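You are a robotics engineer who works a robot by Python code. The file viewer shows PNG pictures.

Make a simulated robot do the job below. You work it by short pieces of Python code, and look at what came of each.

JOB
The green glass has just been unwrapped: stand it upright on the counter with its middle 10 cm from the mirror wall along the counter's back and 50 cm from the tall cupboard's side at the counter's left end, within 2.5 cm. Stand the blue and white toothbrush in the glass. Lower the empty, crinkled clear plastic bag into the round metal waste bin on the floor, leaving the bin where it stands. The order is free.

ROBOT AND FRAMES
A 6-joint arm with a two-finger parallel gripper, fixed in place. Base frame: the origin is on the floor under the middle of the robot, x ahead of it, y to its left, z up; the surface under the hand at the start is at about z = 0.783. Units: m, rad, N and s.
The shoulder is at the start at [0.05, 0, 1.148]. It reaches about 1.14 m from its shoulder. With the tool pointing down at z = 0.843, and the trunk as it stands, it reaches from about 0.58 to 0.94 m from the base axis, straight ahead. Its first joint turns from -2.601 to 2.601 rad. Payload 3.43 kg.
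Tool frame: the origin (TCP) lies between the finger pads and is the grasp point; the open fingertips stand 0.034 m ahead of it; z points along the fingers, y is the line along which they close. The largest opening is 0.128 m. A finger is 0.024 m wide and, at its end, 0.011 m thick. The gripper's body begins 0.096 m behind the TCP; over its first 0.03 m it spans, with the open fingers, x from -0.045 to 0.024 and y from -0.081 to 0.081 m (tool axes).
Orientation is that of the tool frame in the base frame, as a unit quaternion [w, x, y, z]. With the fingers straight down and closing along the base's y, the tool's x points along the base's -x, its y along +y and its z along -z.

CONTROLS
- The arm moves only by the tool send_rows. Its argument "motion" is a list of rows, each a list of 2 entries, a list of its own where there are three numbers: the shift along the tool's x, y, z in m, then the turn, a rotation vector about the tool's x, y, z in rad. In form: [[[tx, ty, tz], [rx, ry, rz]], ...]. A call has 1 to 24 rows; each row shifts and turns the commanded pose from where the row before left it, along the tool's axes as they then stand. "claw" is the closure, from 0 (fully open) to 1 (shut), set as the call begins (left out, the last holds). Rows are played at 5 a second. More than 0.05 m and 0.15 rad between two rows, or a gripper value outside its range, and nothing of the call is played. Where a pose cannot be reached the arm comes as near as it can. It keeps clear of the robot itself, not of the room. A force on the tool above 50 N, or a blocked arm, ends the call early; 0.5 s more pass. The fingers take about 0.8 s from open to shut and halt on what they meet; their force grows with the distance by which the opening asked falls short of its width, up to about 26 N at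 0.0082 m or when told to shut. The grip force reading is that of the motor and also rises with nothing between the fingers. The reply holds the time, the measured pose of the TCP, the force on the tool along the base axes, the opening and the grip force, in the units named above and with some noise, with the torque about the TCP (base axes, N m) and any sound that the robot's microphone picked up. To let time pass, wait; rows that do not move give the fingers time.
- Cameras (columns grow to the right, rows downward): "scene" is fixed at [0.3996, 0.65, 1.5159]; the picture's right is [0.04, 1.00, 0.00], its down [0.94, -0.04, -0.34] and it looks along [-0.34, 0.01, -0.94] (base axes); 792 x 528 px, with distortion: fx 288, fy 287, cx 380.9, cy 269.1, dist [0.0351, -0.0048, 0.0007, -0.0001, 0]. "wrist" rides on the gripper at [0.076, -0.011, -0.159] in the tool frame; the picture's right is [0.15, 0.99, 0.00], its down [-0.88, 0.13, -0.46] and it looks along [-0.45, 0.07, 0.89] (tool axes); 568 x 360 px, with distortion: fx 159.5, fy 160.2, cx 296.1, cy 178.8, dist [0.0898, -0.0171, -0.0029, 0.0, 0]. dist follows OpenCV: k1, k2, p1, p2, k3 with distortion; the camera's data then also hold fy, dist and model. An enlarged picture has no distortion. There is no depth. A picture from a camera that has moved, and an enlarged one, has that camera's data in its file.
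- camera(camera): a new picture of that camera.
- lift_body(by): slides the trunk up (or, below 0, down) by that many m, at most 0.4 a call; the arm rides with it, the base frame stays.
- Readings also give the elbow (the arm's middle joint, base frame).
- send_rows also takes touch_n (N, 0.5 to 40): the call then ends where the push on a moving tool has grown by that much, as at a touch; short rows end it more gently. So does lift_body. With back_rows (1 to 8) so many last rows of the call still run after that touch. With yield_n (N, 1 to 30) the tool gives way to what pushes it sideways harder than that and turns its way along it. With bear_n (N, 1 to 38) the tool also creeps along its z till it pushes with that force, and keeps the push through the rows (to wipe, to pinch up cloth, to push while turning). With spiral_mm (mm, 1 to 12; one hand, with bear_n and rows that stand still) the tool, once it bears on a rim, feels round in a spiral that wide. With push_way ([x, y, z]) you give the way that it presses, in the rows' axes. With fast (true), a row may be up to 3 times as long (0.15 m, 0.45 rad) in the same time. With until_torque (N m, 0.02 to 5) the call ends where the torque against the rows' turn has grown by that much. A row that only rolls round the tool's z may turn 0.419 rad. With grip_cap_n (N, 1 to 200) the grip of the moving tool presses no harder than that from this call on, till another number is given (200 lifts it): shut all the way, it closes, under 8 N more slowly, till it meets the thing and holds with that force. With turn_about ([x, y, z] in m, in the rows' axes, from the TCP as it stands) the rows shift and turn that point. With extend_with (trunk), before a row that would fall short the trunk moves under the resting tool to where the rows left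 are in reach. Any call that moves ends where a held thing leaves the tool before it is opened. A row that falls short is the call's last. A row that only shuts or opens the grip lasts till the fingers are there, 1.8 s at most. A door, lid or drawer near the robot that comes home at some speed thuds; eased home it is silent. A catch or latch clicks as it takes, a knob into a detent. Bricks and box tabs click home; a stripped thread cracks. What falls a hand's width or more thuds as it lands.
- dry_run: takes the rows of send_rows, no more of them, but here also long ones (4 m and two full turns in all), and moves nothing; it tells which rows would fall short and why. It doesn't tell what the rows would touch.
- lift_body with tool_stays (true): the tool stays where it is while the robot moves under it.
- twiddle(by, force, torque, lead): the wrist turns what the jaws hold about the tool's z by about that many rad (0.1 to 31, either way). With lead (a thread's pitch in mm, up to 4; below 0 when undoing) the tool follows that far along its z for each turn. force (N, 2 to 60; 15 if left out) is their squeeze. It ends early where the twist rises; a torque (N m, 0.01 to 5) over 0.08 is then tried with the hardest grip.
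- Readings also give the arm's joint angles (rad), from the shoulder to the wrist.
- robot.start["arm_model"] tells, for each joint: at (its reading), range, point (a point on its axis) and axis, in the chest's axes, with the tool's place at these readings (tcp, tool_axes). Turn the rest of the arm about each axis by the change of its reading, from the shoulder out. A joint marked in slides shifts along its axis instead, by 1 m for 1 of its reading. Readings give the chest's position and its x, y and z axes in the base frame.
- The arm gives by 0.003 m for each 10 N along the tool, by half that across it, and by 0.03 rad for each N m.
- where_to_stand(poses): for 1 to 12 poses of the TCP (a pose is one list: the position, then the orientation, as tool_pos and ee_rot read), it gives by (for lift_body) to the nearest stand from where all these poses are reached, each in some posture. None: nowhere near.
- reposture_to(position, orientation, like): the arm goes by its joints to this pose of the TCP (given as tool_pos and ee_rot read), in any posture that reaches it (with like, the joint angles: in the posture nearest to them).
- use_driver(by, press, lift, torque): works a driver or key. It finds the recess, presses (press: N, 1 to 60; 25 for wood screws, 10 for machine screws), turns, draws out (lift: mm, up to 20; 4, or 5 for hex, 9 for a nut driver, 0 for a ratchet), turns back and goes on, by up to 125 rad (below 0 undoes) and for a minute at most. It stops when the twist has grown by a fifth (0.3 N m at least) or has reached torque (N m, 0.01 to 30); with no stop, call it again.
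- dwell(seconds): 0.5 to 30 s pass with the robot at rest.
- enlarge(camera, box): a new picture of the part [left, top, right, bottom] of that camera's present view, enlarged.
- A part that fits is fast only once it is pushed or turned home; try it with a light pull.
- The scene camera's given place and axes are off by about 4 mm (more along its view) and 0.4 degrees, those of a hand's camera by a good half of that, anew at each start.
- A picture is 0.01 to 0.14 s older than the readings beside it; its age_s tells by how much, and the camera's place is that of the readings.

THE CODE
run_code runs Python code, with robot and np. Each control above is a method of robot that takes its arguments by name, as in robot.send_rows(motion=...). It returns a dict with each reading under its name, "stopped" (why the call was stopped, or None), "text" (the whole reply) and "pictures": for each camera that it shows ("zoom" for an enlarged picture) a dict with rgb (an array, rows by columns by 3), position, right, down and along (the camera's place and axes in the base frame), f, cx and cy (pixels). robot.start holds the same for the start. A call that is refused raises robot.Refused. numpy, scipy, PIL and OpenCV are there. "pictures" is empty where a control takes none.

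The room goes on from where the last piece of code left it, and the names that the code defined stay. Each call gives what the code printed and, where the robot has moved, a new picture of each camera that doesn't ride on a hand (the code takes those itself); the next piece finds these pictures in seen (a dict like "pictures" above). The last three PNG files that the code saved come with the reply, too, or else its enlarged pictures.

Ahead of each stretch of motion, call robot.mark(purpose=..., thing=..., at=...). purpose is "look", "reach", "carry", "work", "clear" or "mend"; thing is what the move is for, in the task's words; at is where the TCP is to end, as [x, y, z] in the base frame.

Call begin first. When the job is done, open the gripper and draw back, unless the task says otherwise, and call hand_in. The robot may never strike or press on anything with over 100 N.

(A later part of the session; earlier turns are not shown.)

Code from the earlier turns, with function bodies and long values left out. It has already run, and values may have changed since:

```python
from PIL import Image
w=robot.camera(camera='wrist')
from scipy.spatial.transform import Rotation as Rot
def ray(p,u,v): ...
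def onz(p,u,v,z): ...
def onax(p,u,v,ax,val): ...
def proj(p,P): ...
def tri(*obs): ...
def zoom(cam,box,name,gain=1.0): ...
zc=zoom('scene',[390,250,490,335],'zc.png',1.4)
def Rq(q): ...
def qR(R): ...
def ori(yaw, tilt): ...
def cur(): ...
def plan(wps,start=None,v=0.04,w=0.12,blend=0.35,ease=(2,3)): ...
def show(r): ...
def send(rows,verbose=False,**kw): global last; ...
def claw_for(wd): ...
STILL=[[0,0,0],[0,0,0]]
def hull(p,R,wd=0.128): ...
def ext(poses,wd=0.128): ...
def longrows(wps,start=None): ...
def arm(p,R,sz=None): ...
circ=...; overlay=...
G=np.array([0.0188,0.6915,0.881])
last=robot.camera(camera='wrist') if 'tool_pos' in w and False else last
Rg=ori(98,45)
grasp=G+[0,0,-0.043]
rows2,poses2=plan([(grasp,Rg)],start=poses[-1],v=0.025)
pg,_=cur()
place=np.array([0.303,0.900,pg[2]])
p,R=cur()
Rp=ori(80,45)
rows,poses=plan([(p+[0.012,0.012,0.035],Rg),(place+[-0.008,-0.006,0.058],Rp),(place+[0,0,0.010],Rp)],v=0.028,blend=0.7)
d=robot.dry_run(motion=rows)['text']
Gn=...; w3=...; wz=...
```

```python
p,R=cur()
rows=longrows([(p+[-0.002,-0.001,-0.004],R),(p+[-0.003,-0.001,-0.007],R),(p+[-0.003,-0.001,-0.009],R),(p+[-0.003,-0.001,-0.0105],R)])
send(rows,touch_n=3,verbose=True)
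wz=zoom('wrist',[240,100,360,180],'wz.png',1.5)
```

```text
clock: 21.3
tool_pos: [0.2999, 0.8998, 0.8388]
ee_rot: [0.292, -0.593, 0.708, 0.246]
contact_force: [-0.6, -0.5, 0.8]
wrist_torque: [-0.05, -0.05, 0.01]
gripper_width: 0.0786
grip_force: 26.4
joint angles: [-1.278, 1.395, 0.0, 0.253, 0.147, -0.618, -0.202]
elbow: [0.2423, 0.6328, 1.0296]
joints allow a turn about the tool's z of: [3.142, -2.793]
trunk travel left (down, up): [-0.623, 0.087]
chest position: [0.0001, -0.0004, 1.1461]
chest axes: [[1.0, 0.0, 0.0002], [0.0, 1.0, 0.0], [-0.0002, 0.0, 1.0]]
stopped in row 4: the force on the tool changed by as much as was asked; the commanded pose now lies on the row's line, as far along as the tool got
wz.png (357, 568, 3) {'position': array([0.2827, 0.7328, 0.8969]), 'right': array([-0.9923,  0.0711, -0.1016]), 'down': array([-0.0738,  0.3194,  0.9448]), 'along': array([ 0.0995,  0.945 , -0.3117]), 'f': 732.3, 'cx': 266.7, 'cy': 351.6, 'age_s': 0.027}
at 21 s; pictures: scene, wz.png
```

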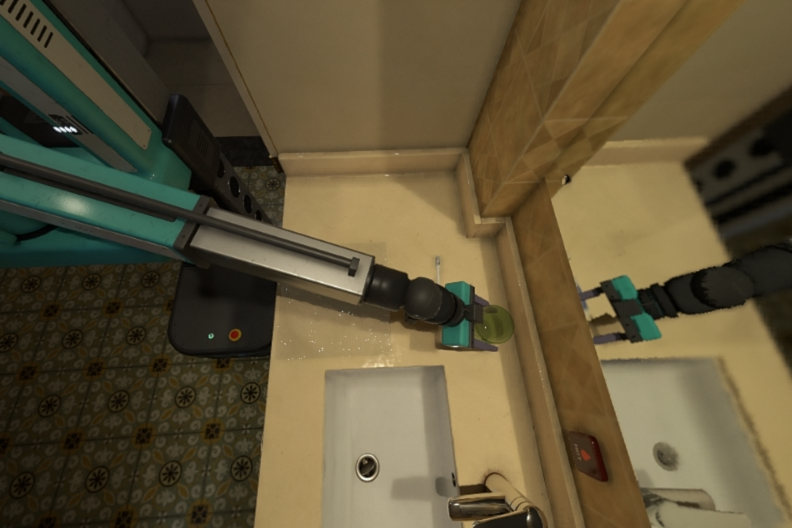

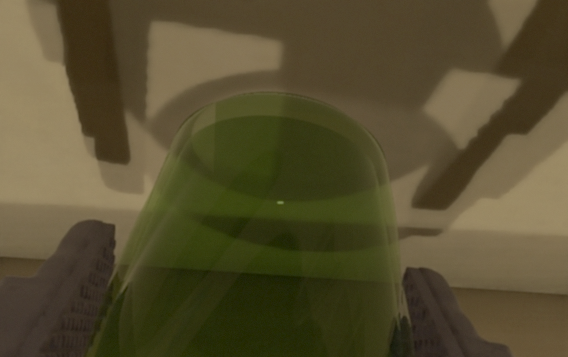

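```python
A,e=tri((zc,388,241),(w3,988/2-.25,76/2-.25));print(A,e)
B,e=tri((zc,392,404),(w3,724/2-.25,66/2-.25));print(B,e)
E,e=tri((zc,393,467),(w3,636/2-.25,62/2-.25));print(E,e)
p,R=cur(); zt=Rp.apply([0,0,1]); back=p-0.105*zt+[0,0,0.005]
robot.mark(purpose='clear',thing='green glass',at=[float(x) for x in back])
send([STILL],claw=claw_for(0.118))
rows,poses=plan([(back,Rp)],v=0.03,ease=(2,0))
send(rows)
wz=zoom('wrist',[200,70,390,220],'wz.png',1.3)
GP=np.array([0.302,0.900,0.883])
overlay(wz,[circ(GP,0.0425),circ(GP-[0,0,0.1],0.026)],'wz.png')
Rb=ori(-5,30); C=np.array([0.195,0.8075,0.783])
def brush_tcp(C,Rb,clear=0.0015):
    # lowest fingertip corner over C
    return C+[0,0,clear]-Rb.apply([0.012,0,0.034])
tb=brush_tcp(C,Rb); print(tb,arm(tb,Rb))
rows,poses=plan([(tb+[-0.008,0,0.05],Rb)],w=0.135)
print(len(rows),robot.dry_run(motion=rows)['text']); ext(poses,0.06)
for q,r in poses:
    H=hull(q,r,0.118); dd=np.hypot(H[:,0]-GP[0],H[:,1]-GP[1])-0.043; dz=H[:,2]-0.883
    print(q,np.hypot(np.maximum(dd,0),np.maximum(dz,0)).min().round(3))
```

```text
[0.1972 0.8073 0.7959] [0.0010990937864385451, 0.0010990937864386583]
[0.2647 0.803  0.7915] [0.001405565776489199, 0.0014055657764891496]
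[0.2899 0.8017 0.7894] [0.0016801126779683018, 0.0016801126779682424]
{'stopped': None, 'clock': 22.3, 'tool_pos': [0.2997, 0.8998, 0.8385], 'ee_rot': [0.292, -0.594, 0.709, 0.246], 'contact_force': [0.1, -0.3, -0.2], 'wrist_torque': [0.0, -0.02, -0.01], 'gripper_width': 0.118, 'grip_force': 0.0, 'joint angles': [-1.278, 1.395, 0.0, 0.253, 0.147, -0.618, -0.201], 'chest position': [0.0001, -0.0003, 1.1461]}
{'stopped': None, 'clock': 23.8, 'tool_pos': [0.2876, 0.8247, 0.9167], 'ee_rot': [0.292, -0.594, 0.709, 0.246], 'contact_force': [-0.1, 0.5, -0.1], 'wrist_torque': [0.01, 0.02, 0.01], 'gripper_width': 0.118, 'grip_force': 0.1, 'joint angles': [-1.262, 1.489, 0.0, 0.168, 0.145, -0.714, -0.202], 'chest position': [0.0001, -0.0001, 1.1461]}
wz.png (357, 568, 3) {'position': array([0.2705, 0.6577, 0.9761]), 'right': array([-0.9922,  0.0708, -0.1028]), 'down': array([-0.0749,  0.3204,  0.9443]), 'along': array([ 0.0998,  0.9447, -0.3125]), 'f': 393.5, 'cx': 286.4, 'cy': 256.5, 'age_s': 0.051}
[0.1884 0.8081 0.8199] {'j1': np.float64(-1.552), 'el': np.float64(-7.9), 'ext': np.float64(0.307), 'j5': np.float64(1.49)}
14 every row is in reach
min [-0.0065  0.5867  0.8345] max [0.3606 0.9024 1.1505]
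 max y beside pillar 0.8738613918335663
[0.2845 0.8242 0.9153] 0.035
[0.2783 0.8233 0.9126] 0.035
[0.269  0.8218 0.9086] 0.036
[0.2596 0.8204 0.9045] 0.037
[0.2503 0.8189 0.9004] 0.037
[0.241  0.8175 0.8964] 0.039
[0.2317 0.816  0.8923] 0.04
[0.2224 0.8146 0.8882] 0.041
[0.213  0.8131 0.8842] 0.043
[0.2037 0.8117 0.8801] 0.045
[0.1944 0.8102 0.876 ] 0.046
[0.1874 0.8092 0.873 ] 0.047
[0.1827 0.8084 0.871 ] 0.048
[0.1804 0.8081 0.8699] 0.049
at 24 s; pictures: scene, wz.png
```

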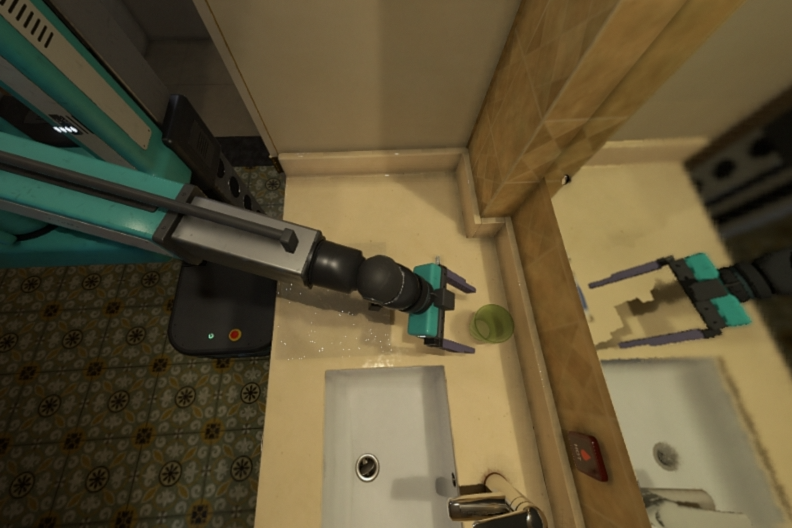

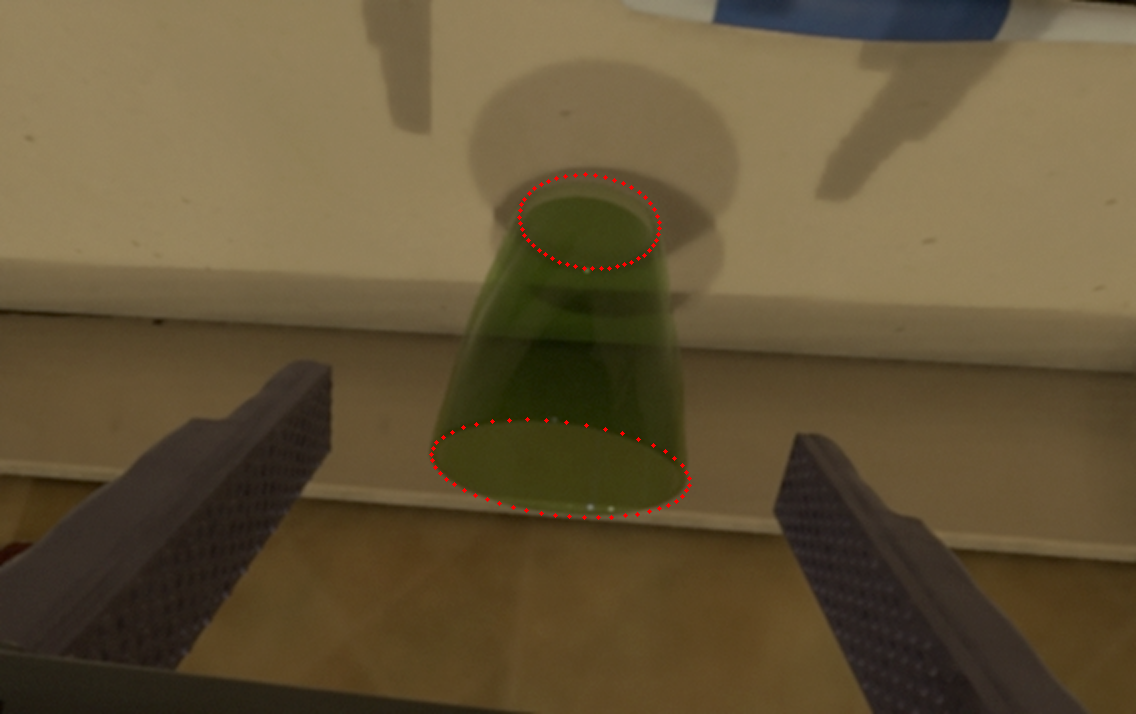

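```python
wb0=zoom('wrist',[280,30,460,130],'wb0.png',1.3)
rows,poses=plan([(tb+[-0.004,0,0.04],Rb)],w=0.135)
robot.mark(purpose='reach',thing='blue and white toothbrush',at=[float(x) for x in tb])
send(rows,claw=claw_for(0.04)); print('want',poses[-1][0])
w4=robot.camera(camera='wrist')['pictures']['wrist']
Image.fromarray((255*(w4['rgb']/255.)**(1/1.6)).astype(np.uint8)).resize((1136,720),Image.LANCZOS).save('w.png')
wb=zoom('wrist',[230,80,370,190],'wz.png',1.3)
line=np.linspace([0.10,0.816,0.789],[0.29,0.8005,0.789],20)
overlay(wb,[line],'wz.png')
overlay(wb0,[line],'wb0.png')
```

```text
wb0.png (357, 568, 3) {'position': array([0.2705, 0.6577, 0.9761]), 'right': array([-0.9922,  0.0708, -0.1028]), 'down': array([-0.0749,  0.3204,  0.9443]), 'along': array([ 0.0998,  0.9447, -0.3125]), 'f': 537.8, 'cx': 53.5, 'cy': 488.4, 'age_s': 0.051}
{'stopped': None, 'clock': 27.1, 'tool_pos': [0.1847, 0.8089, 0.8609], 'ee_rot': [0.26, 0.042, 0.965, -0.011], 'contact_force': [0.4, -0.3, -0.8], 'wrist_torque': [0.01, 0.0, 0.03], 'gripper_width': 0.0402, 'grip_force': 0.0, 'joint angles': [-1.557, 1.48, 0.0, 0.304, -0.525, -1.527, 1.681], 'chest position': [-0.0, -0.0004, 1.1461]}
want [0.1844 0.8081 0.8599]
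wz.png (357, 568, 3) {'position': array([0.038 , 0.8103, 0.9604]), 'right': array([-0.0415,  0.9965, -0.0719]), 'down': array([0.5421, 0.0829, 0.8362]), 'along': array([ 0.8392, -0.0042, -0.5437]), 'f': 536.7, 'cx': 271.4, 'cy': 319.7, 'age_s': 0.038}
at 27 s; pictures: scene, w.png, wz.png, wb0.png
```

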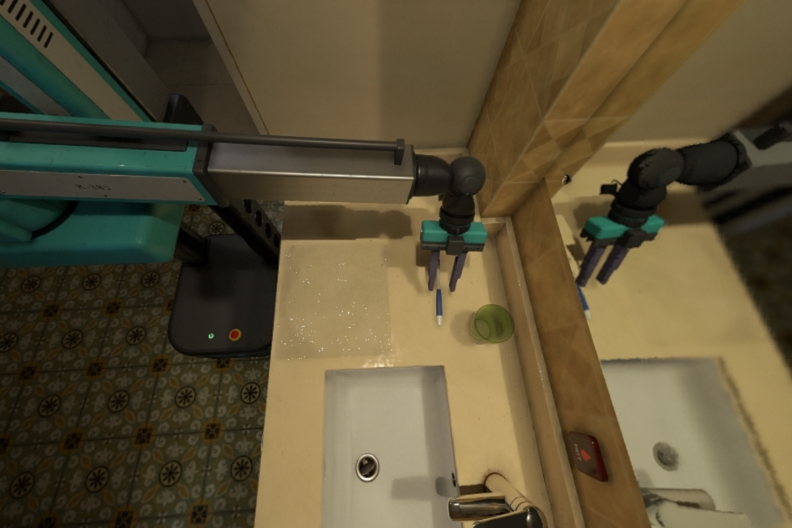

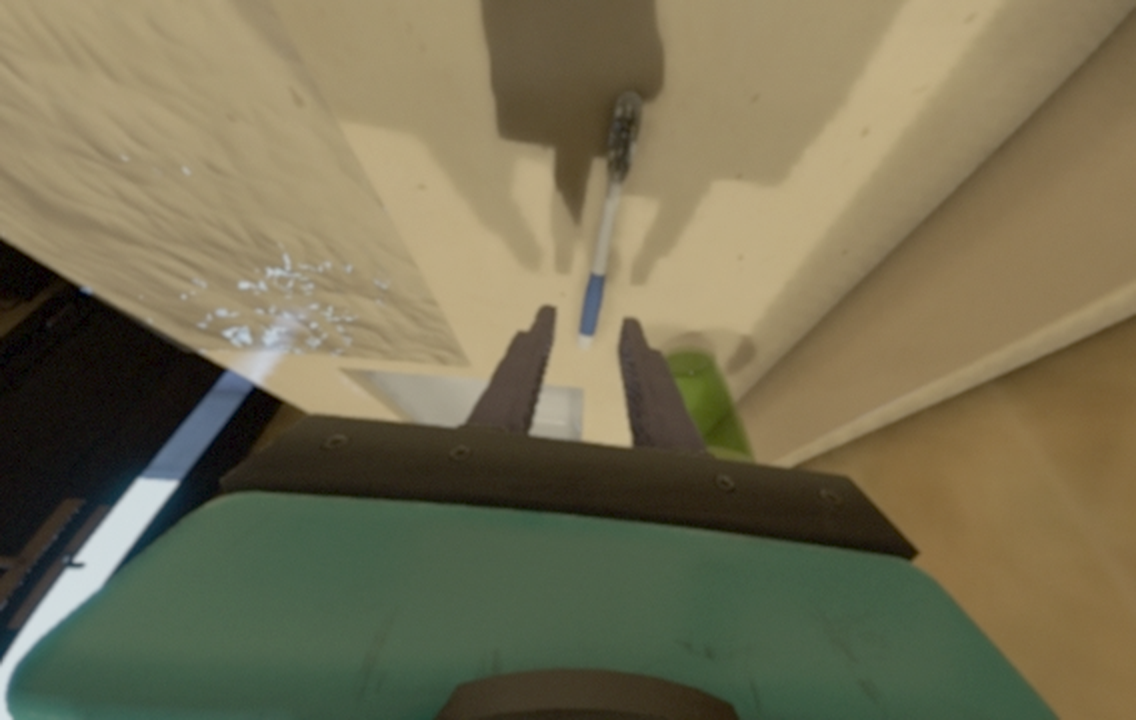

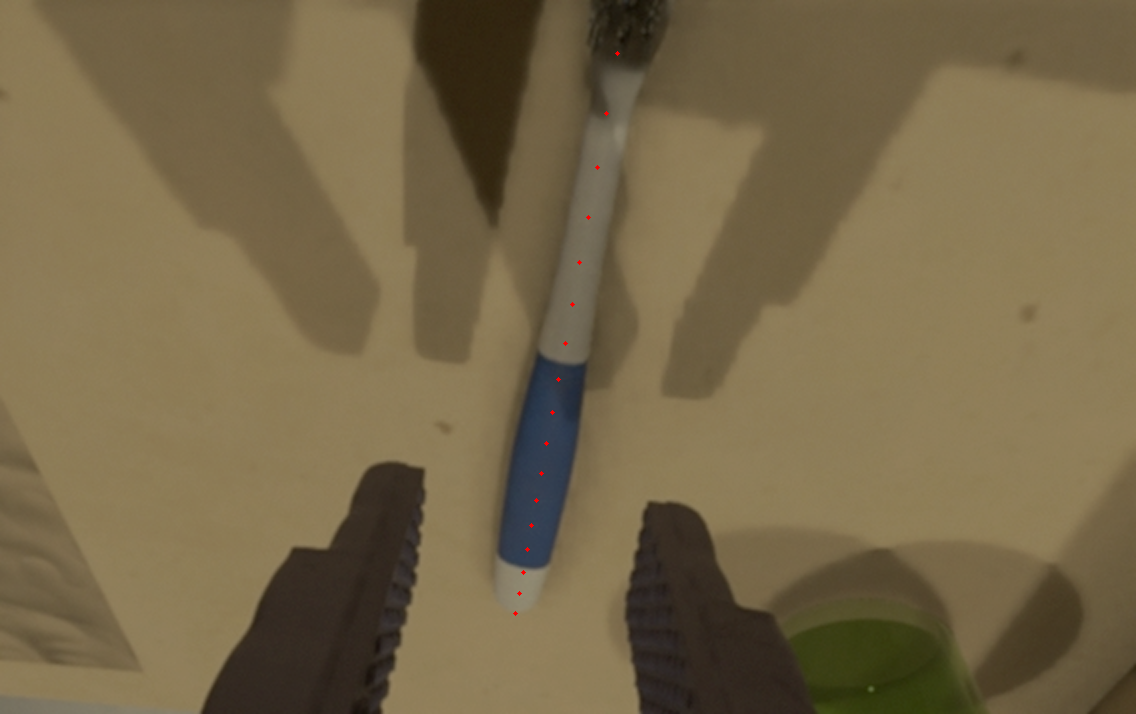

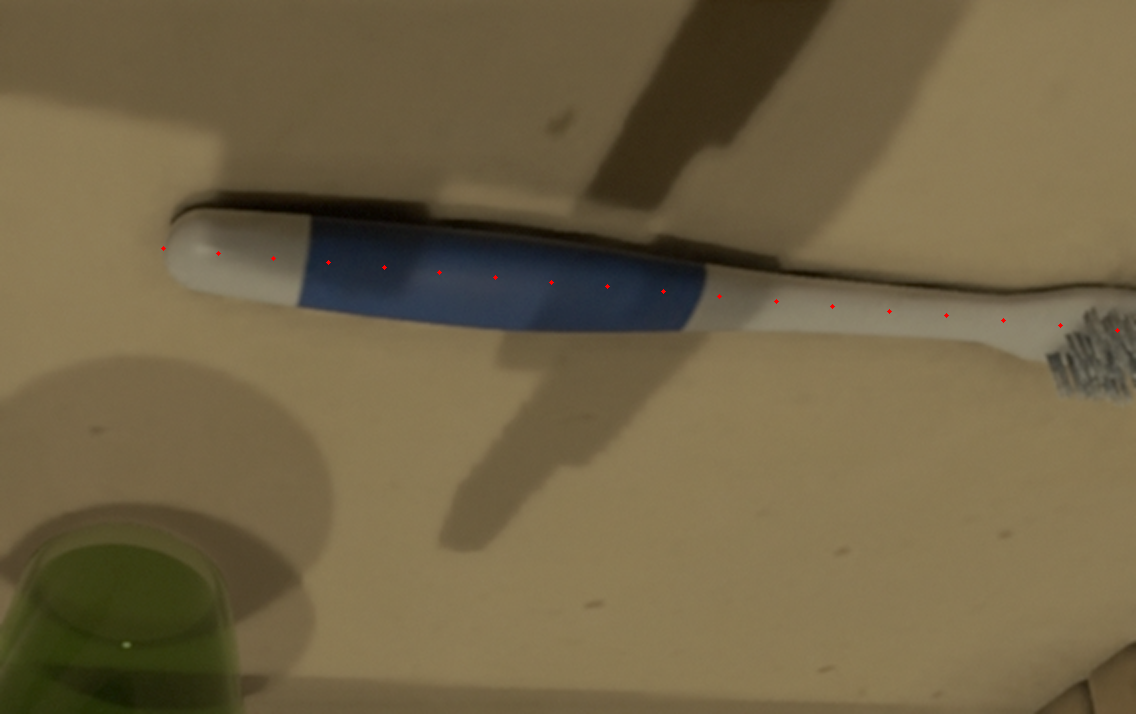

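```python
C=np.array([0.198,0.8078,0.783]); tb=brush_tcp(C,Rb,0.0)
rows,poses=plan([(tb+[0,0,0.007],Rb)],v=0.02,ease=(1,1))
send(rows)
rows=longrows([(tb+[0,0,0.003],Rb),(tb+[0,0,0.0005],Rb),(tb+[0,0,-0.0015],Rb)])
send(rows,touch_n=2.5,verbose=True); print(tb)
wb=zoom('wrist',[250,120,340,190],'wz.png',1.5)
```

```text
{'stopped': None, 'clock': 28.2, 'tool_pos': [0.1906, 0.8099, 0.8253], 'ee_rot': [0.256, 0.042, 0.966, -0.011], 'contact_force': [-0.2, -0.3, -0.6], 'wrist_torque': [0.01, 0.02, -0.01], 'gripper_width': 0.0402, 'grip_force': 0.1, 'joint angles': [-1.546, 1.438, 0.0, 0.307, -0.52, -1.487, 1.691], 'chest position': [0.0001, -0.0004, 1.1461]}
clock: 29.6
tool_pos: [0.1919, 0.8073, 0.8186]
ee_rot: [0.261, 0.042, 0.964, -0.012]
contact_force: [-0.1, 1.1, 1.3]
wrist_torque: [0.03, -0.04, 0.01]
gripper_width: 0.0401
grip_force: 0.0
joint angles: [-1.548, 1.429, 0.0, 0.307, -0.529, -1.482, 1.696]
elbow: [0.0685, 0.7206, 1.0447]
joints allow a turn about the tool's z of: [1.222, -4.712]
trunk travel left (down, up): [-0.623, 0.087]
chest position: [0.0001, -0.0004, 1.1461]
chest axes: [[1.0, 0.0, 0.0002], [0.0, 1.0, 0.0], [-0.0002, 0.0, 1.0]]
stopped in row 3: the force on the tool changed by as much as was asked; the commanded pose now lies on the row's line, as far along as the tool got
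[0.1914 0.8084 0.8184]
wz.png (357, 568, 3) {'position': array([0.0454, 0.8083, 0.9169]), 'right': array([-0.0399,  0.9966, -0.0734]), 'down': array([0.5404, 0.0833, 0.8373]), 'along': array([ 0.8405, -0.0064, -0.5418]), 'f': 828.1, 'cx': 289.6, 'cy': 299.4, 'age_s': 0.021}
at 30 s; pictures: scene, wz.png
```

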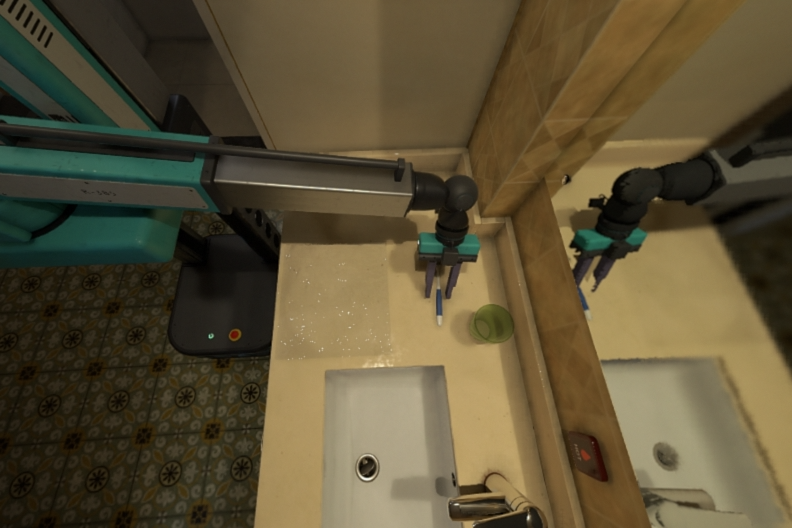

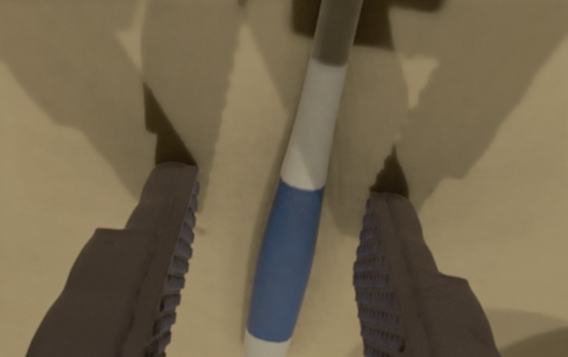

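```python
send([STILL],claw=1.0)
p,R=cur()
Et=R.inv().apply(np.array([0.289,0.7995,0.7895])-p); Ht=R.inv().apply(np.array([0.100,0.8155,0.787])-p); Et[1]=Ht[1]=0
print(Et,Ht)
wbg=zoom('wrist',[230,40,370,200],'wz.png',1.5)
overlay(wbg,[p+R.apply(np.linspace(Et,Ht,20))],'wz.png')
Ri=ori(-45,-45); ax=Ri.apply(Ht-Et); ax/=np.linalg.norm(ax); print('axis',ax)
u=np.array([-1,1,0])/2**.5
Ebot=np.array([GP[0],GP[1],0.796])-0.010*u
ins=Ebot-Ri.apply(Et); pre=np.array([GP[0],GP[1],0.905])+0.004*u-Ri.apply(Et)
print(ins,pre,arm(ins,Ri),arm(pre,Ri))
Rm=Rb*Rot.from_rotvec((Rb.inv()*Ri).as_rotvec()*0.72)
wps=[(p+[0,0,0.05],Rb),(np.array([0.245,0.84,pre[2]+0.012]),Rm),(pre,Ri)]
rows,poses=plan(wps,v=0.03,w=0.125,blend=0.5,ease=(3,2))
print(len(rows),robot.dry_run(motion=rows)['text']); ext(poses,0.012)
for q,r in poses:
    H=q+r.apply(np.linspace(Et,Ht,20)); dd=np.hypot(H[:,0]-GP[0],H[:,1]-GP[1])-0.043; dz=H[:,2]-0.883
    print(q,H[0],np.hypot(np.maximum(dd,0),np.maximum(dz,0)).min().round(3),arm(q,r)['ext'])
```

```text
{'stopped': None, 'clock': 30.3, 'tool_pos': [0.1915, 0.8073, 0.8187], 'ee_rot': [0.261, 0.042, 0.964, -0.012], 'contact_force': [-0.4, 0.3, 0.3], 'wrist_torque': [-0.05, -0.03, -0.03], 'gripper_width': 0.0117, 'grip_force': 26.1, 'joint angles': [-1.548, 1.429, 0.0, 0.307, -0.531, -1.48, 1.698], 'chest position': [-0.0, -0.0004, 1.1461]}
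[-0.0697  0.      0.0746] [ 0.0953  0.     -0.019 ]
wz.png (357, 568, 3) {'position': array([0.0449, 0.8082, 0.9168]), 'right': array([-0.0402,  0.9966, -0.073 ]), 'down': array([0.5393, 0.0832, 0.838 ]), 'along': array([ 0.8411, -0.0058, -0.5408]), 'f': 376.3, 'cx': 275.1, 'cy': 307.5, 'age_s': 0.035}
axis [-0.1884  0.1884  0.9638]
[0.3115 0.8905 0.898 ] [0.3016 0.9004 1.007 ] {'j1': np.float64(-1.107), 'el': np.float64(-4.9), 'ext': np.float64(0.341), 'j5': np.float64(1.28)} {'j1': np.float64(-1.122), 'el': np.float64(2.3), 'ext': np.float64(0.344), 'j5': np.float64(1.36)}
16 every row is in reach
min [0.0036 0.6935 0.7907] max [0.502  0.9354 1.2886]
 max y beside pillar 0.874309866876989
[0.1915 0.8073 0.8261] [0.2889 0.7987 0.7968] 0.059 0.306
[0.1915 0.8073 0.8409] [0.2889 0.7988 0.8115] 0.059 0.304
[0.1923 0.8078 0.8616] [0.2892 0.7988 0.8307] 0.059 0.301
[0.1966 0.8104 0.8831] [0.2907 0.7993 0.845 ] 0.058 0.299
[0.2029 0.8143 0.9007] [0.2919 0.8006 0.8527] 0.057 0.298
[0.2092 0.8181 0.9184] [0.2921 0.8026 0.8609] 0.054 0.298
[0.2155 0.822  0.9361] [0.2912 0.8054 0.8697] 0.051 0.297
[0.2218 0.8258 0.9538] [0.2895 0.809  0.8792] 0.048 0.297
[0.2281 0.8296 0.9714] [0.2869 0.8134 0.8896] 0.045 0.297
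[0.2344 0.8335 0.9891] [0.2837 0.8186 0.901 ] 0.044 0.297
[0.2422 0.8394 1.0038] [0.2816 0.8266 0.9105] 0.043 0.298
[0.2532 0.8496 1.0121] [0.2823 0.8396 0.9147] 0.038 0.304
[0.2676 0.8641 1.0139] [0.2861 0.8577 0.9137] 0.031 0.315
[0.2845 0.8821 1.0106] [0.2925 0.8798 0.9089] 0.026 0.329
[0.2959 0.8943 1.0082] [0.2969 0.8951 0.9062] 0.023 0.339
[0.3016 0.9004 1.007 ] [0.2992 0.9028 0.905 ] 0.022 0.344
at 30 s; pictures: scene, wz.png
```

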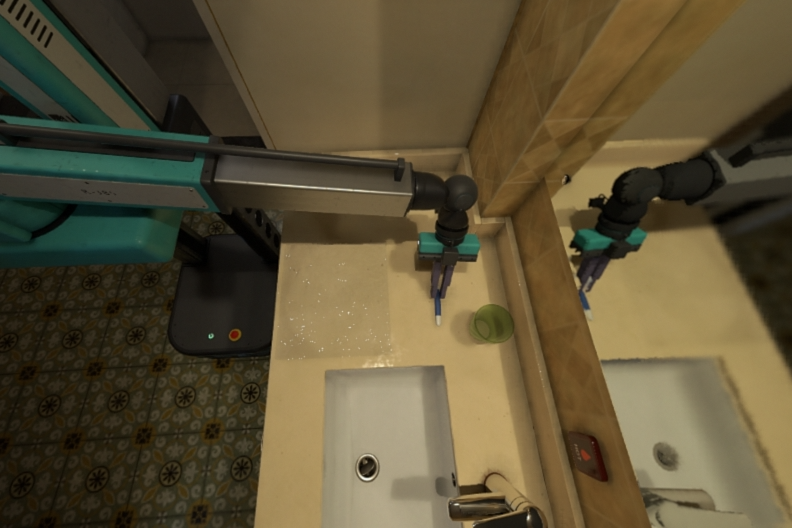

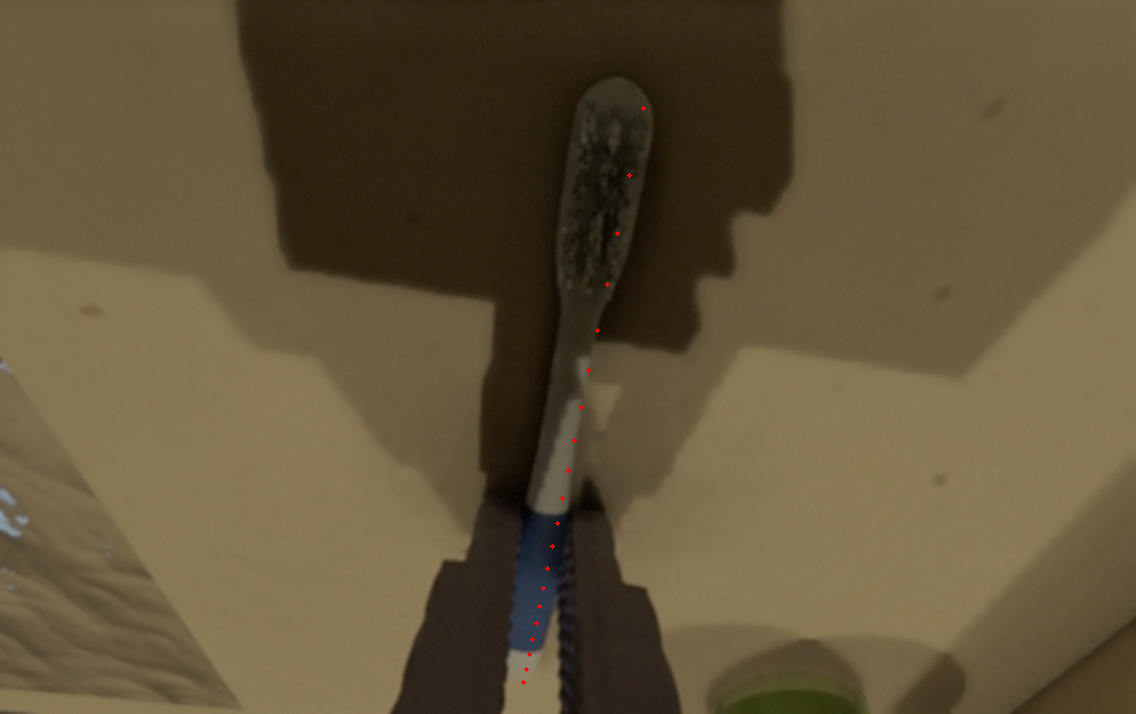

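```python
rows,poses=plan(wps,v=0.026,w=0.11,blend=0.5,ease=(4,2))
robot.mark(purpose='carry',thing='blue and white toothbrush',at=[float(x) for x in ins])
send(rows); print('want',poses[-1][0])
p,R=cur()
w5=robot.camera(camera='wrist')['pictures']['wrist']
Image.fromarray((255*(w5['rgb']/255.)**(1/1.6)).astype(np.uint8)).resize((1136,720),Image.LANCZOS).save('w.png')
wbg2=zoom('wrist',[230,40,370,200],'wz.png',1.5)
S=[p+R.apply(np.linspace(Et,Ht,20)),circ(GP,0.0425)]
overlay(wbg2,S,'wz.png')
zs=zoom('scene',[440,230,620,380],'zs.png',1.3); overlay(zs,S,'zs.png')
```

```text
{'stopped': None, 'clock': 34.6, 'tool_pos': [0.304, 0.9011, 1.0078], 'ee_rot': [-0.355, 0.355, 0.852, 0.149], 'contact_force': [0.8, -1.1, 0.1], 'wrist_torque': [-0.06, 0.0, -0.01], 'gripper_width': 0.0117, 'grip_force': 26.5, 'joint angles': [-1.119, 1.609, 0.0, 0.344, 0.756, -1.36, 1.838], 'chest position': [0.0003, -0.0002, 1.1461]}
want [0.3016 0.9004 1.007 ]
wz.png (357, 568, 3) {'position': array([0.3364, 0.8502, 1.173 ]), 'right': array([0.6289, 0.7702, 0.106 ]), 'down': array([ 0.7577, -0.5768, -0.3052]), 'along': array([-0.1739,  0.2723, -0.9464]), 'f': 376.3, 'cx': 275.1, 'cy': 307.5, 'age_s': 0.042}
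zs.png (524, 792, 3) {'position': array([0.3996, 0.65  , 1.5159]), 'right': array([0.0431, 0.9991, 0.    ]), 'down': array([ 0.9381, -0.0405, -0.3439]), 'along': array([-0.3436,  0.0148, -0.939 ]), 'f': 1007.8, 'cx': -116.5, 'cy': 137.0, 'age_s': 0.021}
at 35 s; pictures: scene, w.png, wz.png, zs.png
```

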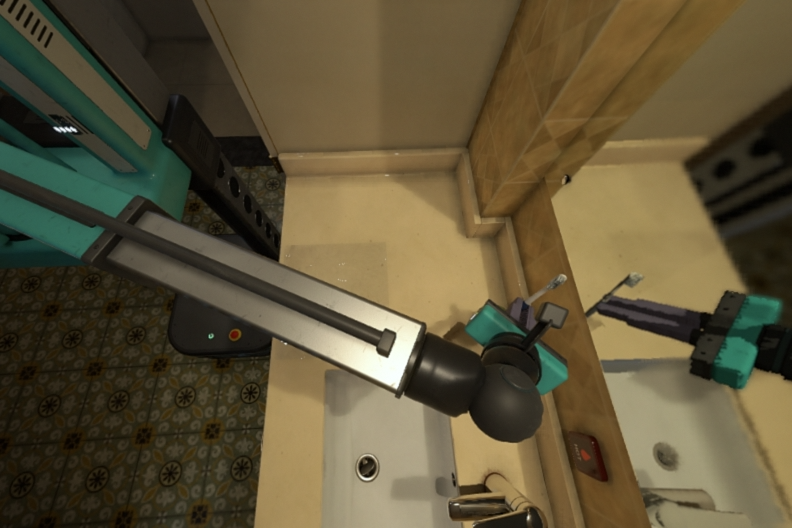

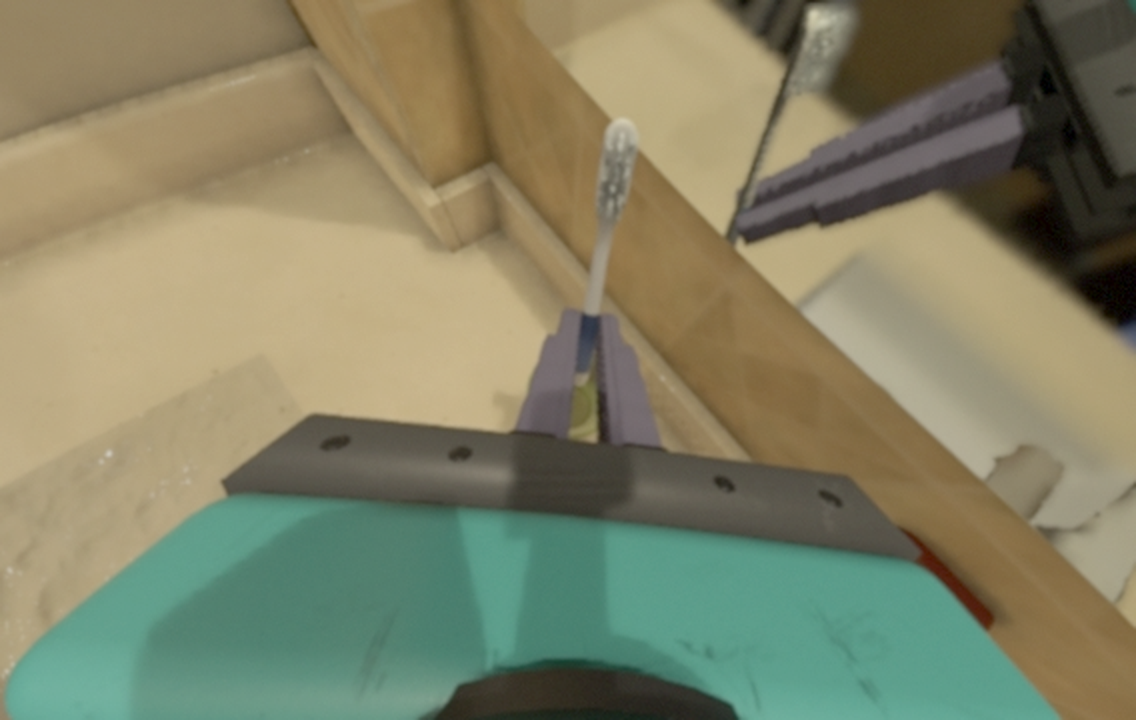

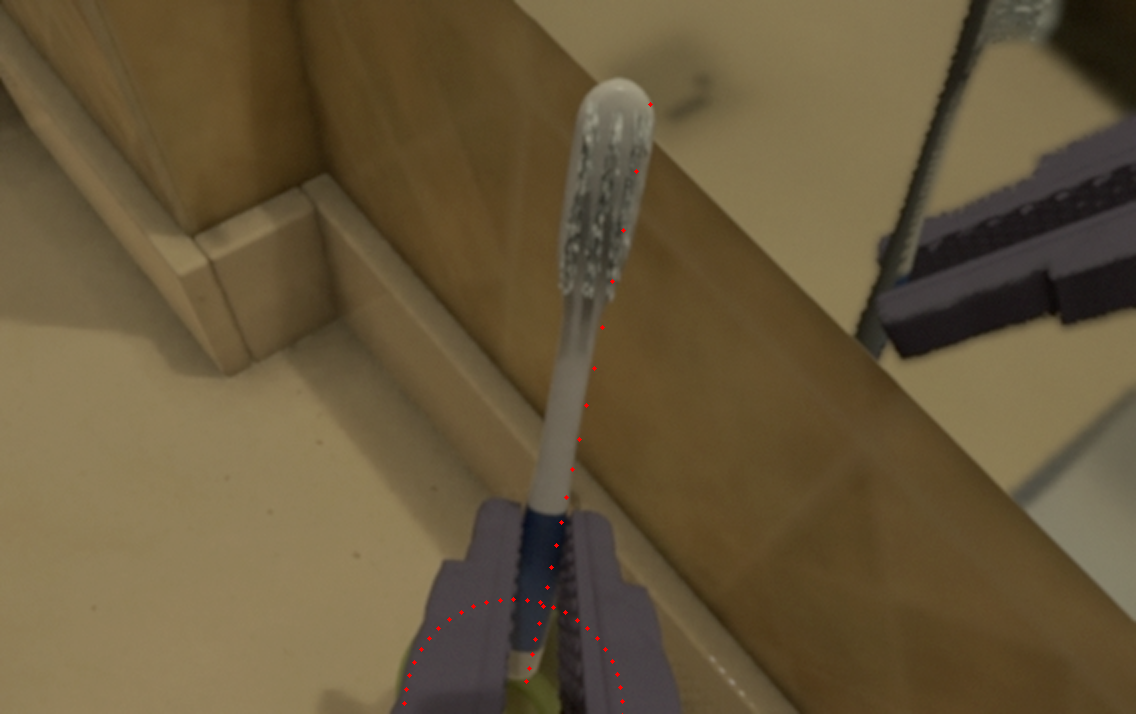

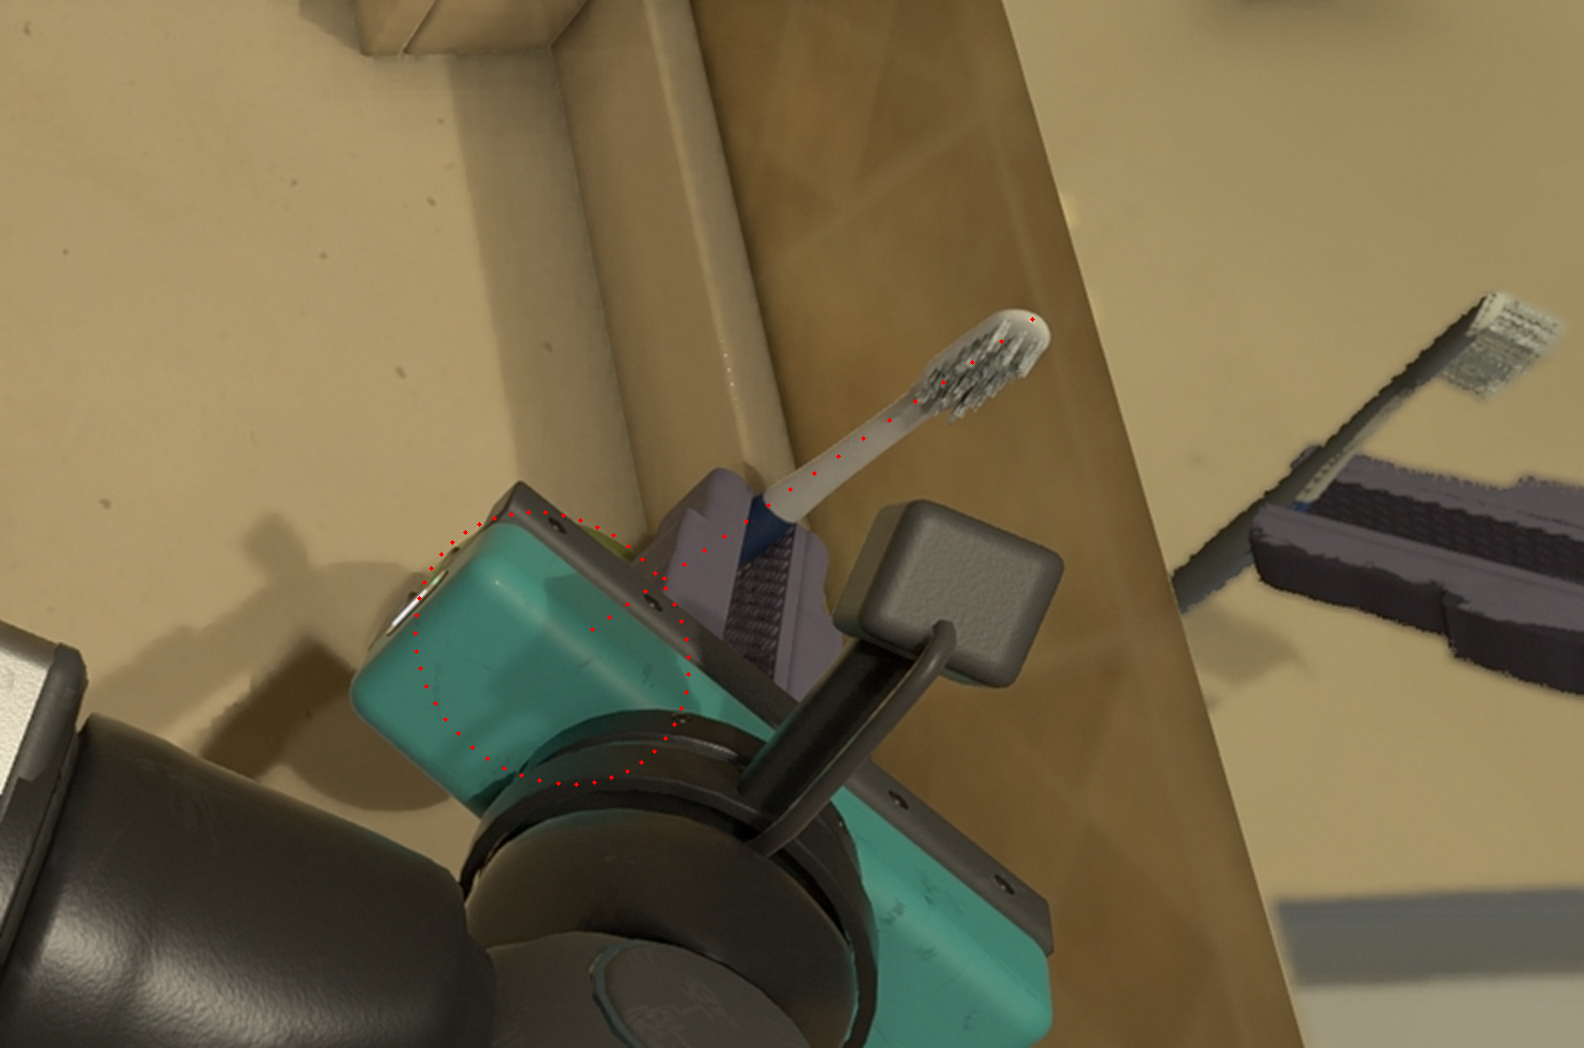

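```python
Ebot=np.array([GP[0],GP[1],0.7975])-0.010*u
ins=Ebot-Ri.apply(Et)
rows,poses=plan([(ins,Ri)],v=0.02,ease=(1,4))
send(rows,verbose=True); print('want',ins)
p,R=cur(); print('E',p+R.apply(Et))
wbg2=zoom('wrist',[230,40,370,230],'wz.png',1.5)
S=[p+R.apply(np.linspace(Et,Ht,20)),circ(GP,0.0425)]
overlay(wbg2,S,'wz.png')
# finger clearance to the glass wall when opened to 26 mm
pts=np.array([[sx*0.012,sy*(0.013+(0.011 if z>0.008 else 0.017)),z] for sx in(-1,1) for sy in(-1,1) for z in np.arange(-0.06,0.035,0.002)])
H=p+R.apply(pts); m=H[:,2]<0.885; print('max radius of finger below rim',np.hypot(H[m,0]-GP[0],H[m,1]-GP[1]).max())
```

```text
clock: 36.5
tool_pos: [0.309, 0.8888, 0.8986]
ee_rot: [-0.355, 0.352, 0.854, 0.144]
contact_force: [-0.8, 0.0, -0.3]
wrist_torque: [0.01, 0.0, 0.0]
gripper_width: 0.0117
grip_force: 25.6
joint angles: [-1.107, 1.484, 0.0, 0.342, 0.777, -1.29, 1.738]
elbow: [0.3864, 0.6793, 1.0827]
joints allow a turn about the tool's z of: [1.222, -4.712]
trunk travel left (down, up): [-0.623, 0.087]
chest position: [0.0002, -0.0003, 1.1461]
chest axes: [[1.0, 0.0, 0.0001], [0.0, 1.0, -0.0001], [-0.0001, 0.0001, 1.0]]
want [0.3115 0.8905 0.8995]
E [0.3062 0.891  0.7966]
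wz.png (357, 568, 3) {'position': array([0.3434, 0.8402, 1.065 ]), 'right': array([0.6217, 0.7769, 0.0993]), 'down': array([ 0.7629, -0.572 , -0.3011]), 'along': array([-0.1771,  0.263 , -0.9484]), 'f': 314.9, 'cx': 276.6, 'cy': 257.3, 'age_s': 0.034}
max radius of finger below rim 0.033493658884615925
at 37 s; pictures: scene, wz.png
```

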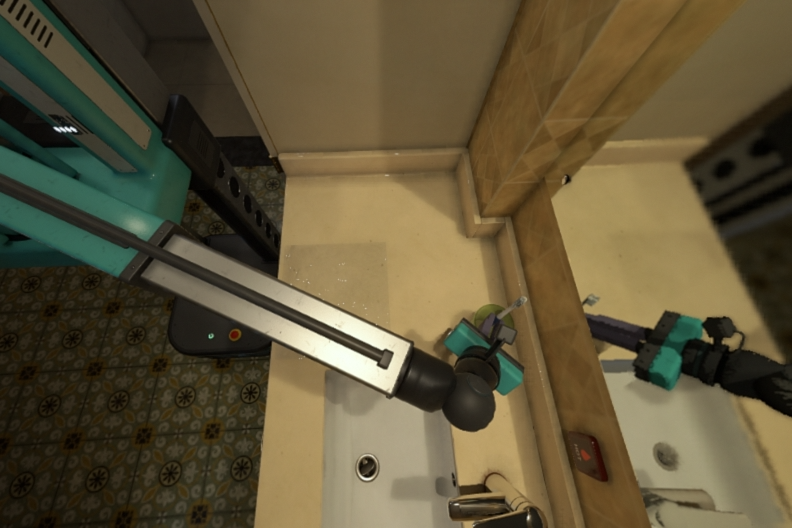

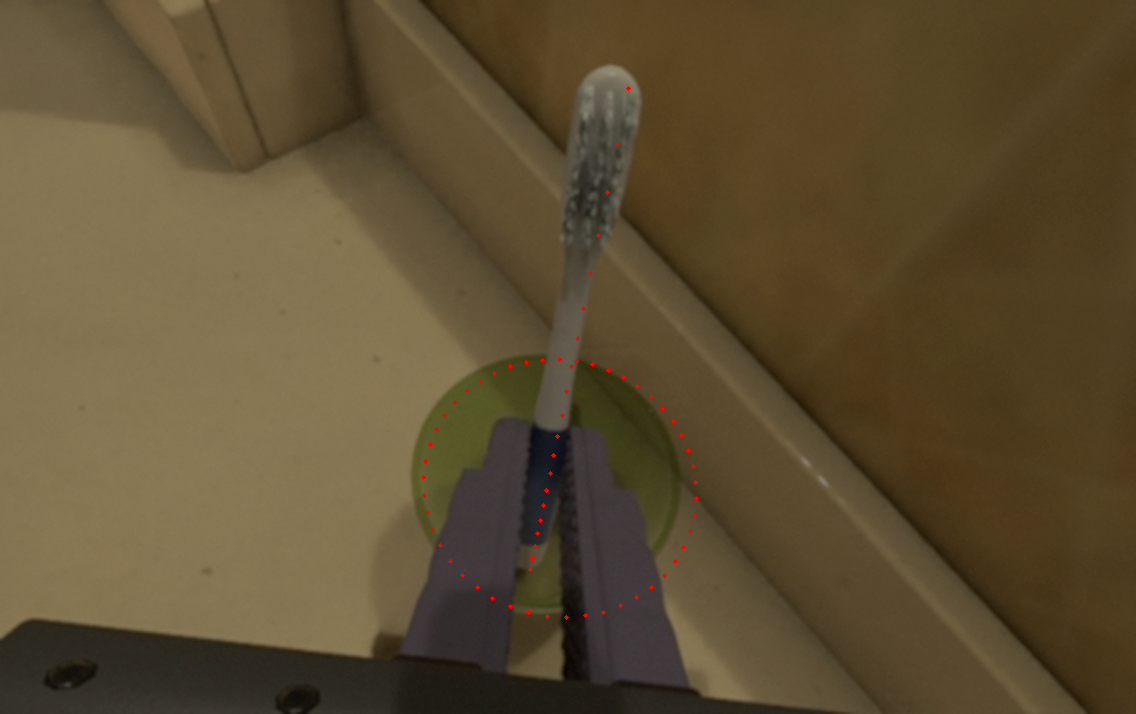

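```python
p,R=cur(); zt=Ri.apply([0,0,1]); back=p-0.045*zt+[0,0,0.03]
robot.mark(purpose='clear',thing='blue and white toothbrush',at=[float(x) for x in back])
send([STILL],claw=claw_for(0.025))
rows,poses=plan([(back,Ri)],v=0.03,ease=(2,0))
send(rows)
wbg2=zoom('wrist',[230,60,370,230],'wz.png',1.5)
zs=zoom('scene',[440,260,580,370],'zs.png',1.3)
zbag=zoom('scene',[260,220,420,380],'zbag.png',1.0)
```

```text
{'stopped': None, 'clock': 37.3, 'tool_pos': [0.3088, 0.889, 0.8983], 'ee_rot': [-0.355, 0.352, 0.854, 0.144], 'contact_force': [-0.1, 0.8, 0.0], 'wrist_torque': [0.01, 0.01, -0.01], 'gripper_width': 0.0249, 'grip_force': 0.0, 'joint angles': [-1.108, 1.484, 0.0, 0.342, 0.777, -1.29, 1.738], 'chest position': [0.0001, -0.0003, 1.1461]}
{'stopped': None, 'clock': 38.6, 'tool_pos': [0.3327, 0.8675, 0.9604], 'ee_rot': [-0.351, 0.354, 0.854, 0.147], 'contact_force': [0.1, 0.4, -1.0], 'wrist_torque': [0.0, 0.01, 0.04], 'gripper_width': 0.0249, 'grip_force': 0.0, 'joint angles': [-1.073, 1.557, 0.0, 0.328, 0.761, -1.36, 1.768], 'chest position': [0.0001, -0.0001, 1.1461]}
wz.png (357, 568, 3) {'position': array([0.3648, 0.8181, 1.1279]), 'right': array([0.6268, 0.7723, 0.1037]), 'down': array([ 0.7607, -0.5776, -0.2962]), 'along': array([-0.1688,  0.2645, -0.9495]), 'f': 348.5, 'cx': 275.8, 'cy': 246.7, 'age_s': 0.026}
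zs.png (524, 792, 3) {'position': array([0.3996, 0.65  , 1.5159]), 'right': array([0.0431, 0.9991, 0.    ]), 'down': array([ 0.9381, -0.0405, -0.3439]), 'along': array([-0.3436,  0.0148, -0.939 ]), 'f': 1374.1, 'cx': -212.2, 'cy': 43.4, 'age_s': 0.039}
zbag.png (524, 792, 3) {'position': array([0.3996, 0.65  , 1.5159]), 'right': array([0.0431, 0.9991, 0.    ]), 'down': array([ 0.9381, -0.0405, -0.3439]), 'along': array([-0.3436,  0.0148, -0.939 ]), 'f': 944.1, 'cx': 528.7, 'cy': 161.2, 'age_s': 0.039}
at 39 s; pictures: scene, wz.png, zs.png, zbag.png
```

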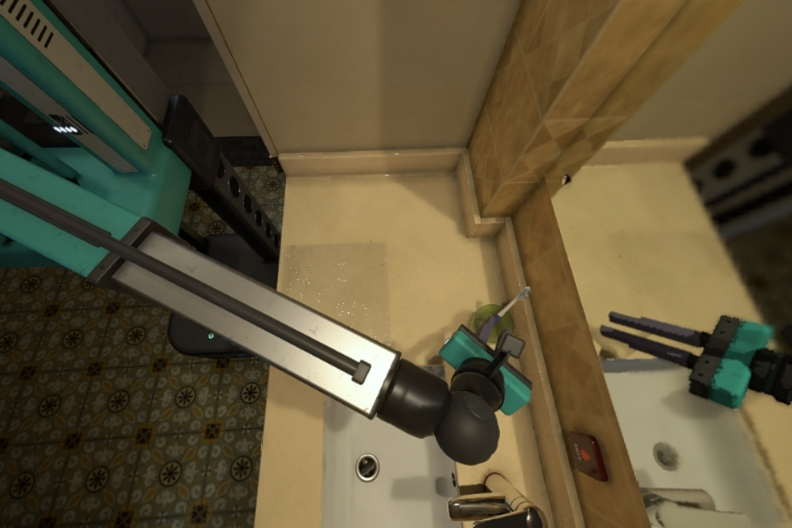

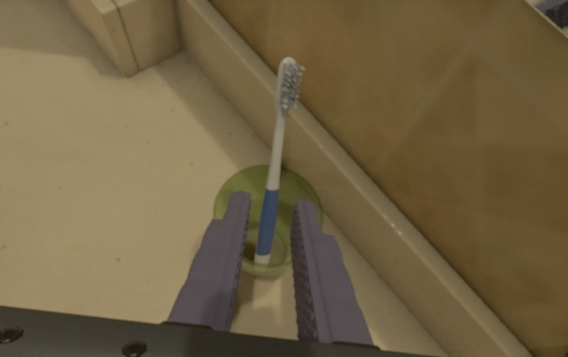

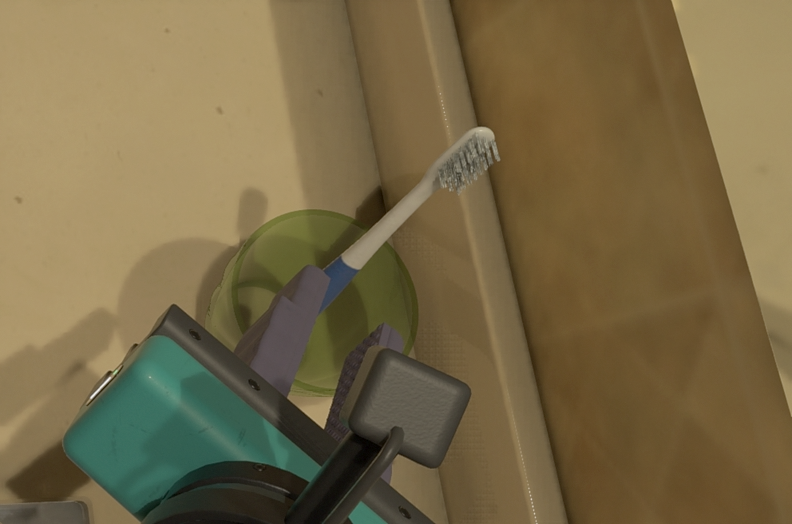

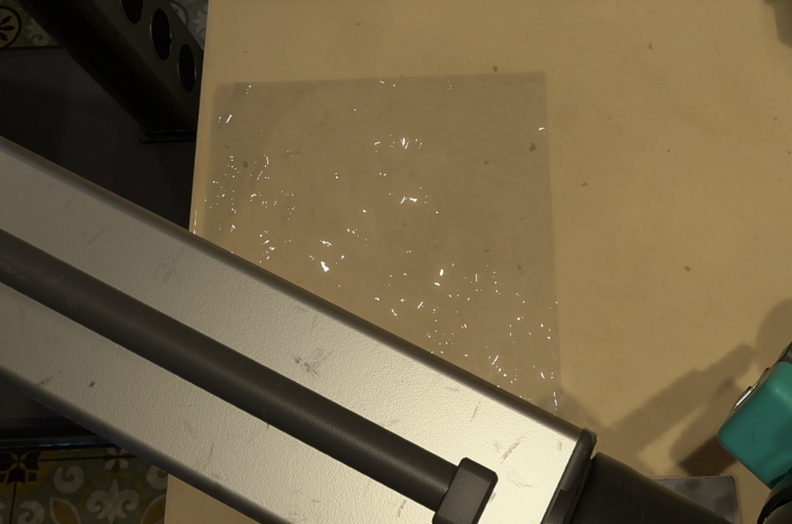

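```python
p,R=cur(); Rk=ori(0,0); bag=np.array([0.200,0.540,0.818])
Rm=Ri*Rot.from_rotvec((Ri.inv()*Rk).as_rotvec()*0.3)
rows,poses=plan([([0.30,0.76,0.945],Rm),(bag+[0.004,0.012,0.05],Rk),(bag+[0,0,0.008],Rk)],v=0.04,w=0.13,blend=0.6,ease=(1,3))
d=robot.dry_run(motion=rows)['text']; print(len(rows),d); ext(poses,0.1)
if d.startswith('every'):
    robot.mark(purpose='reach',thing='clear plastic bag',at=[float(x) for x in bag])
    send(rows,claw=claw_for(0.10)); print('want',poses[-1][0])
    w6=robot.camera(camera='wrist')['pictures']['wrist']
    Image.fromarray((255*(w6['rgb']/255.)**(1/1.6)).astype(np.uint8)).resize((1136,720),Image.LANCZOS).save('w.png')
    zs=zoom('scene',[440,260,580,370],'zs.png',1.3)
    zq=zoom('wrist',[0,0,200,260],'zq.png',2.2)
```

```text
12 every row is in reach
min [0.1   0.455 0.792] max [0.5247 0.9152 1.2092]
{'stopped': None, 'clock': 41.5, 'tool_pos': [0.1999, 0.5398, 0.8255], 'ee_rot': [-0.002, -0.002, 1.0, -0.002], 'contact_force': [0.3, 0.8, -0.2], 'wrist_torque': [-0.01, 0.0, 0.01], 'gripper_width': 0.1002, 'grip_force': 0.0, 'joint angles': [-1.299, 1.438, 0.0, 0.045, 0.003, -1.44, 1.295], 'chest position': [0.0001, -0.0004, 1.1461]}
want [0.2   0.54  0.826]
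zs.png (524, 792, 3) {'position': array([0.3996, 0.65  , 1.5159]), 'right': array([0.0431, 0.9991, 0.    ]), 'down': array([ 0.9381, -0.0405, -0.3439]), 'along': array([-0.3436,  0.0148, -0.939 ]), 'f': 1374.1, 'cx': -212.2, 'cy': 43.4, 'age_s': 0.028}
zq.png (357, 568, 3) {'position': array([0.1236, 0.5272, 0.9872]), 'right': array([-0.1508,  0.9885, -0.0014]), 'down': array([0.8813, 0.1351, 0.4527]), 'along': array([ 0.4477,  0.0671, -0.8916]), 'f': 237.8, 'cx': 411.4, 'cy': 241.4, 'age_s': 0.048}
at 42 s; pictures: scene, w.png, zs.png, zq.png
```

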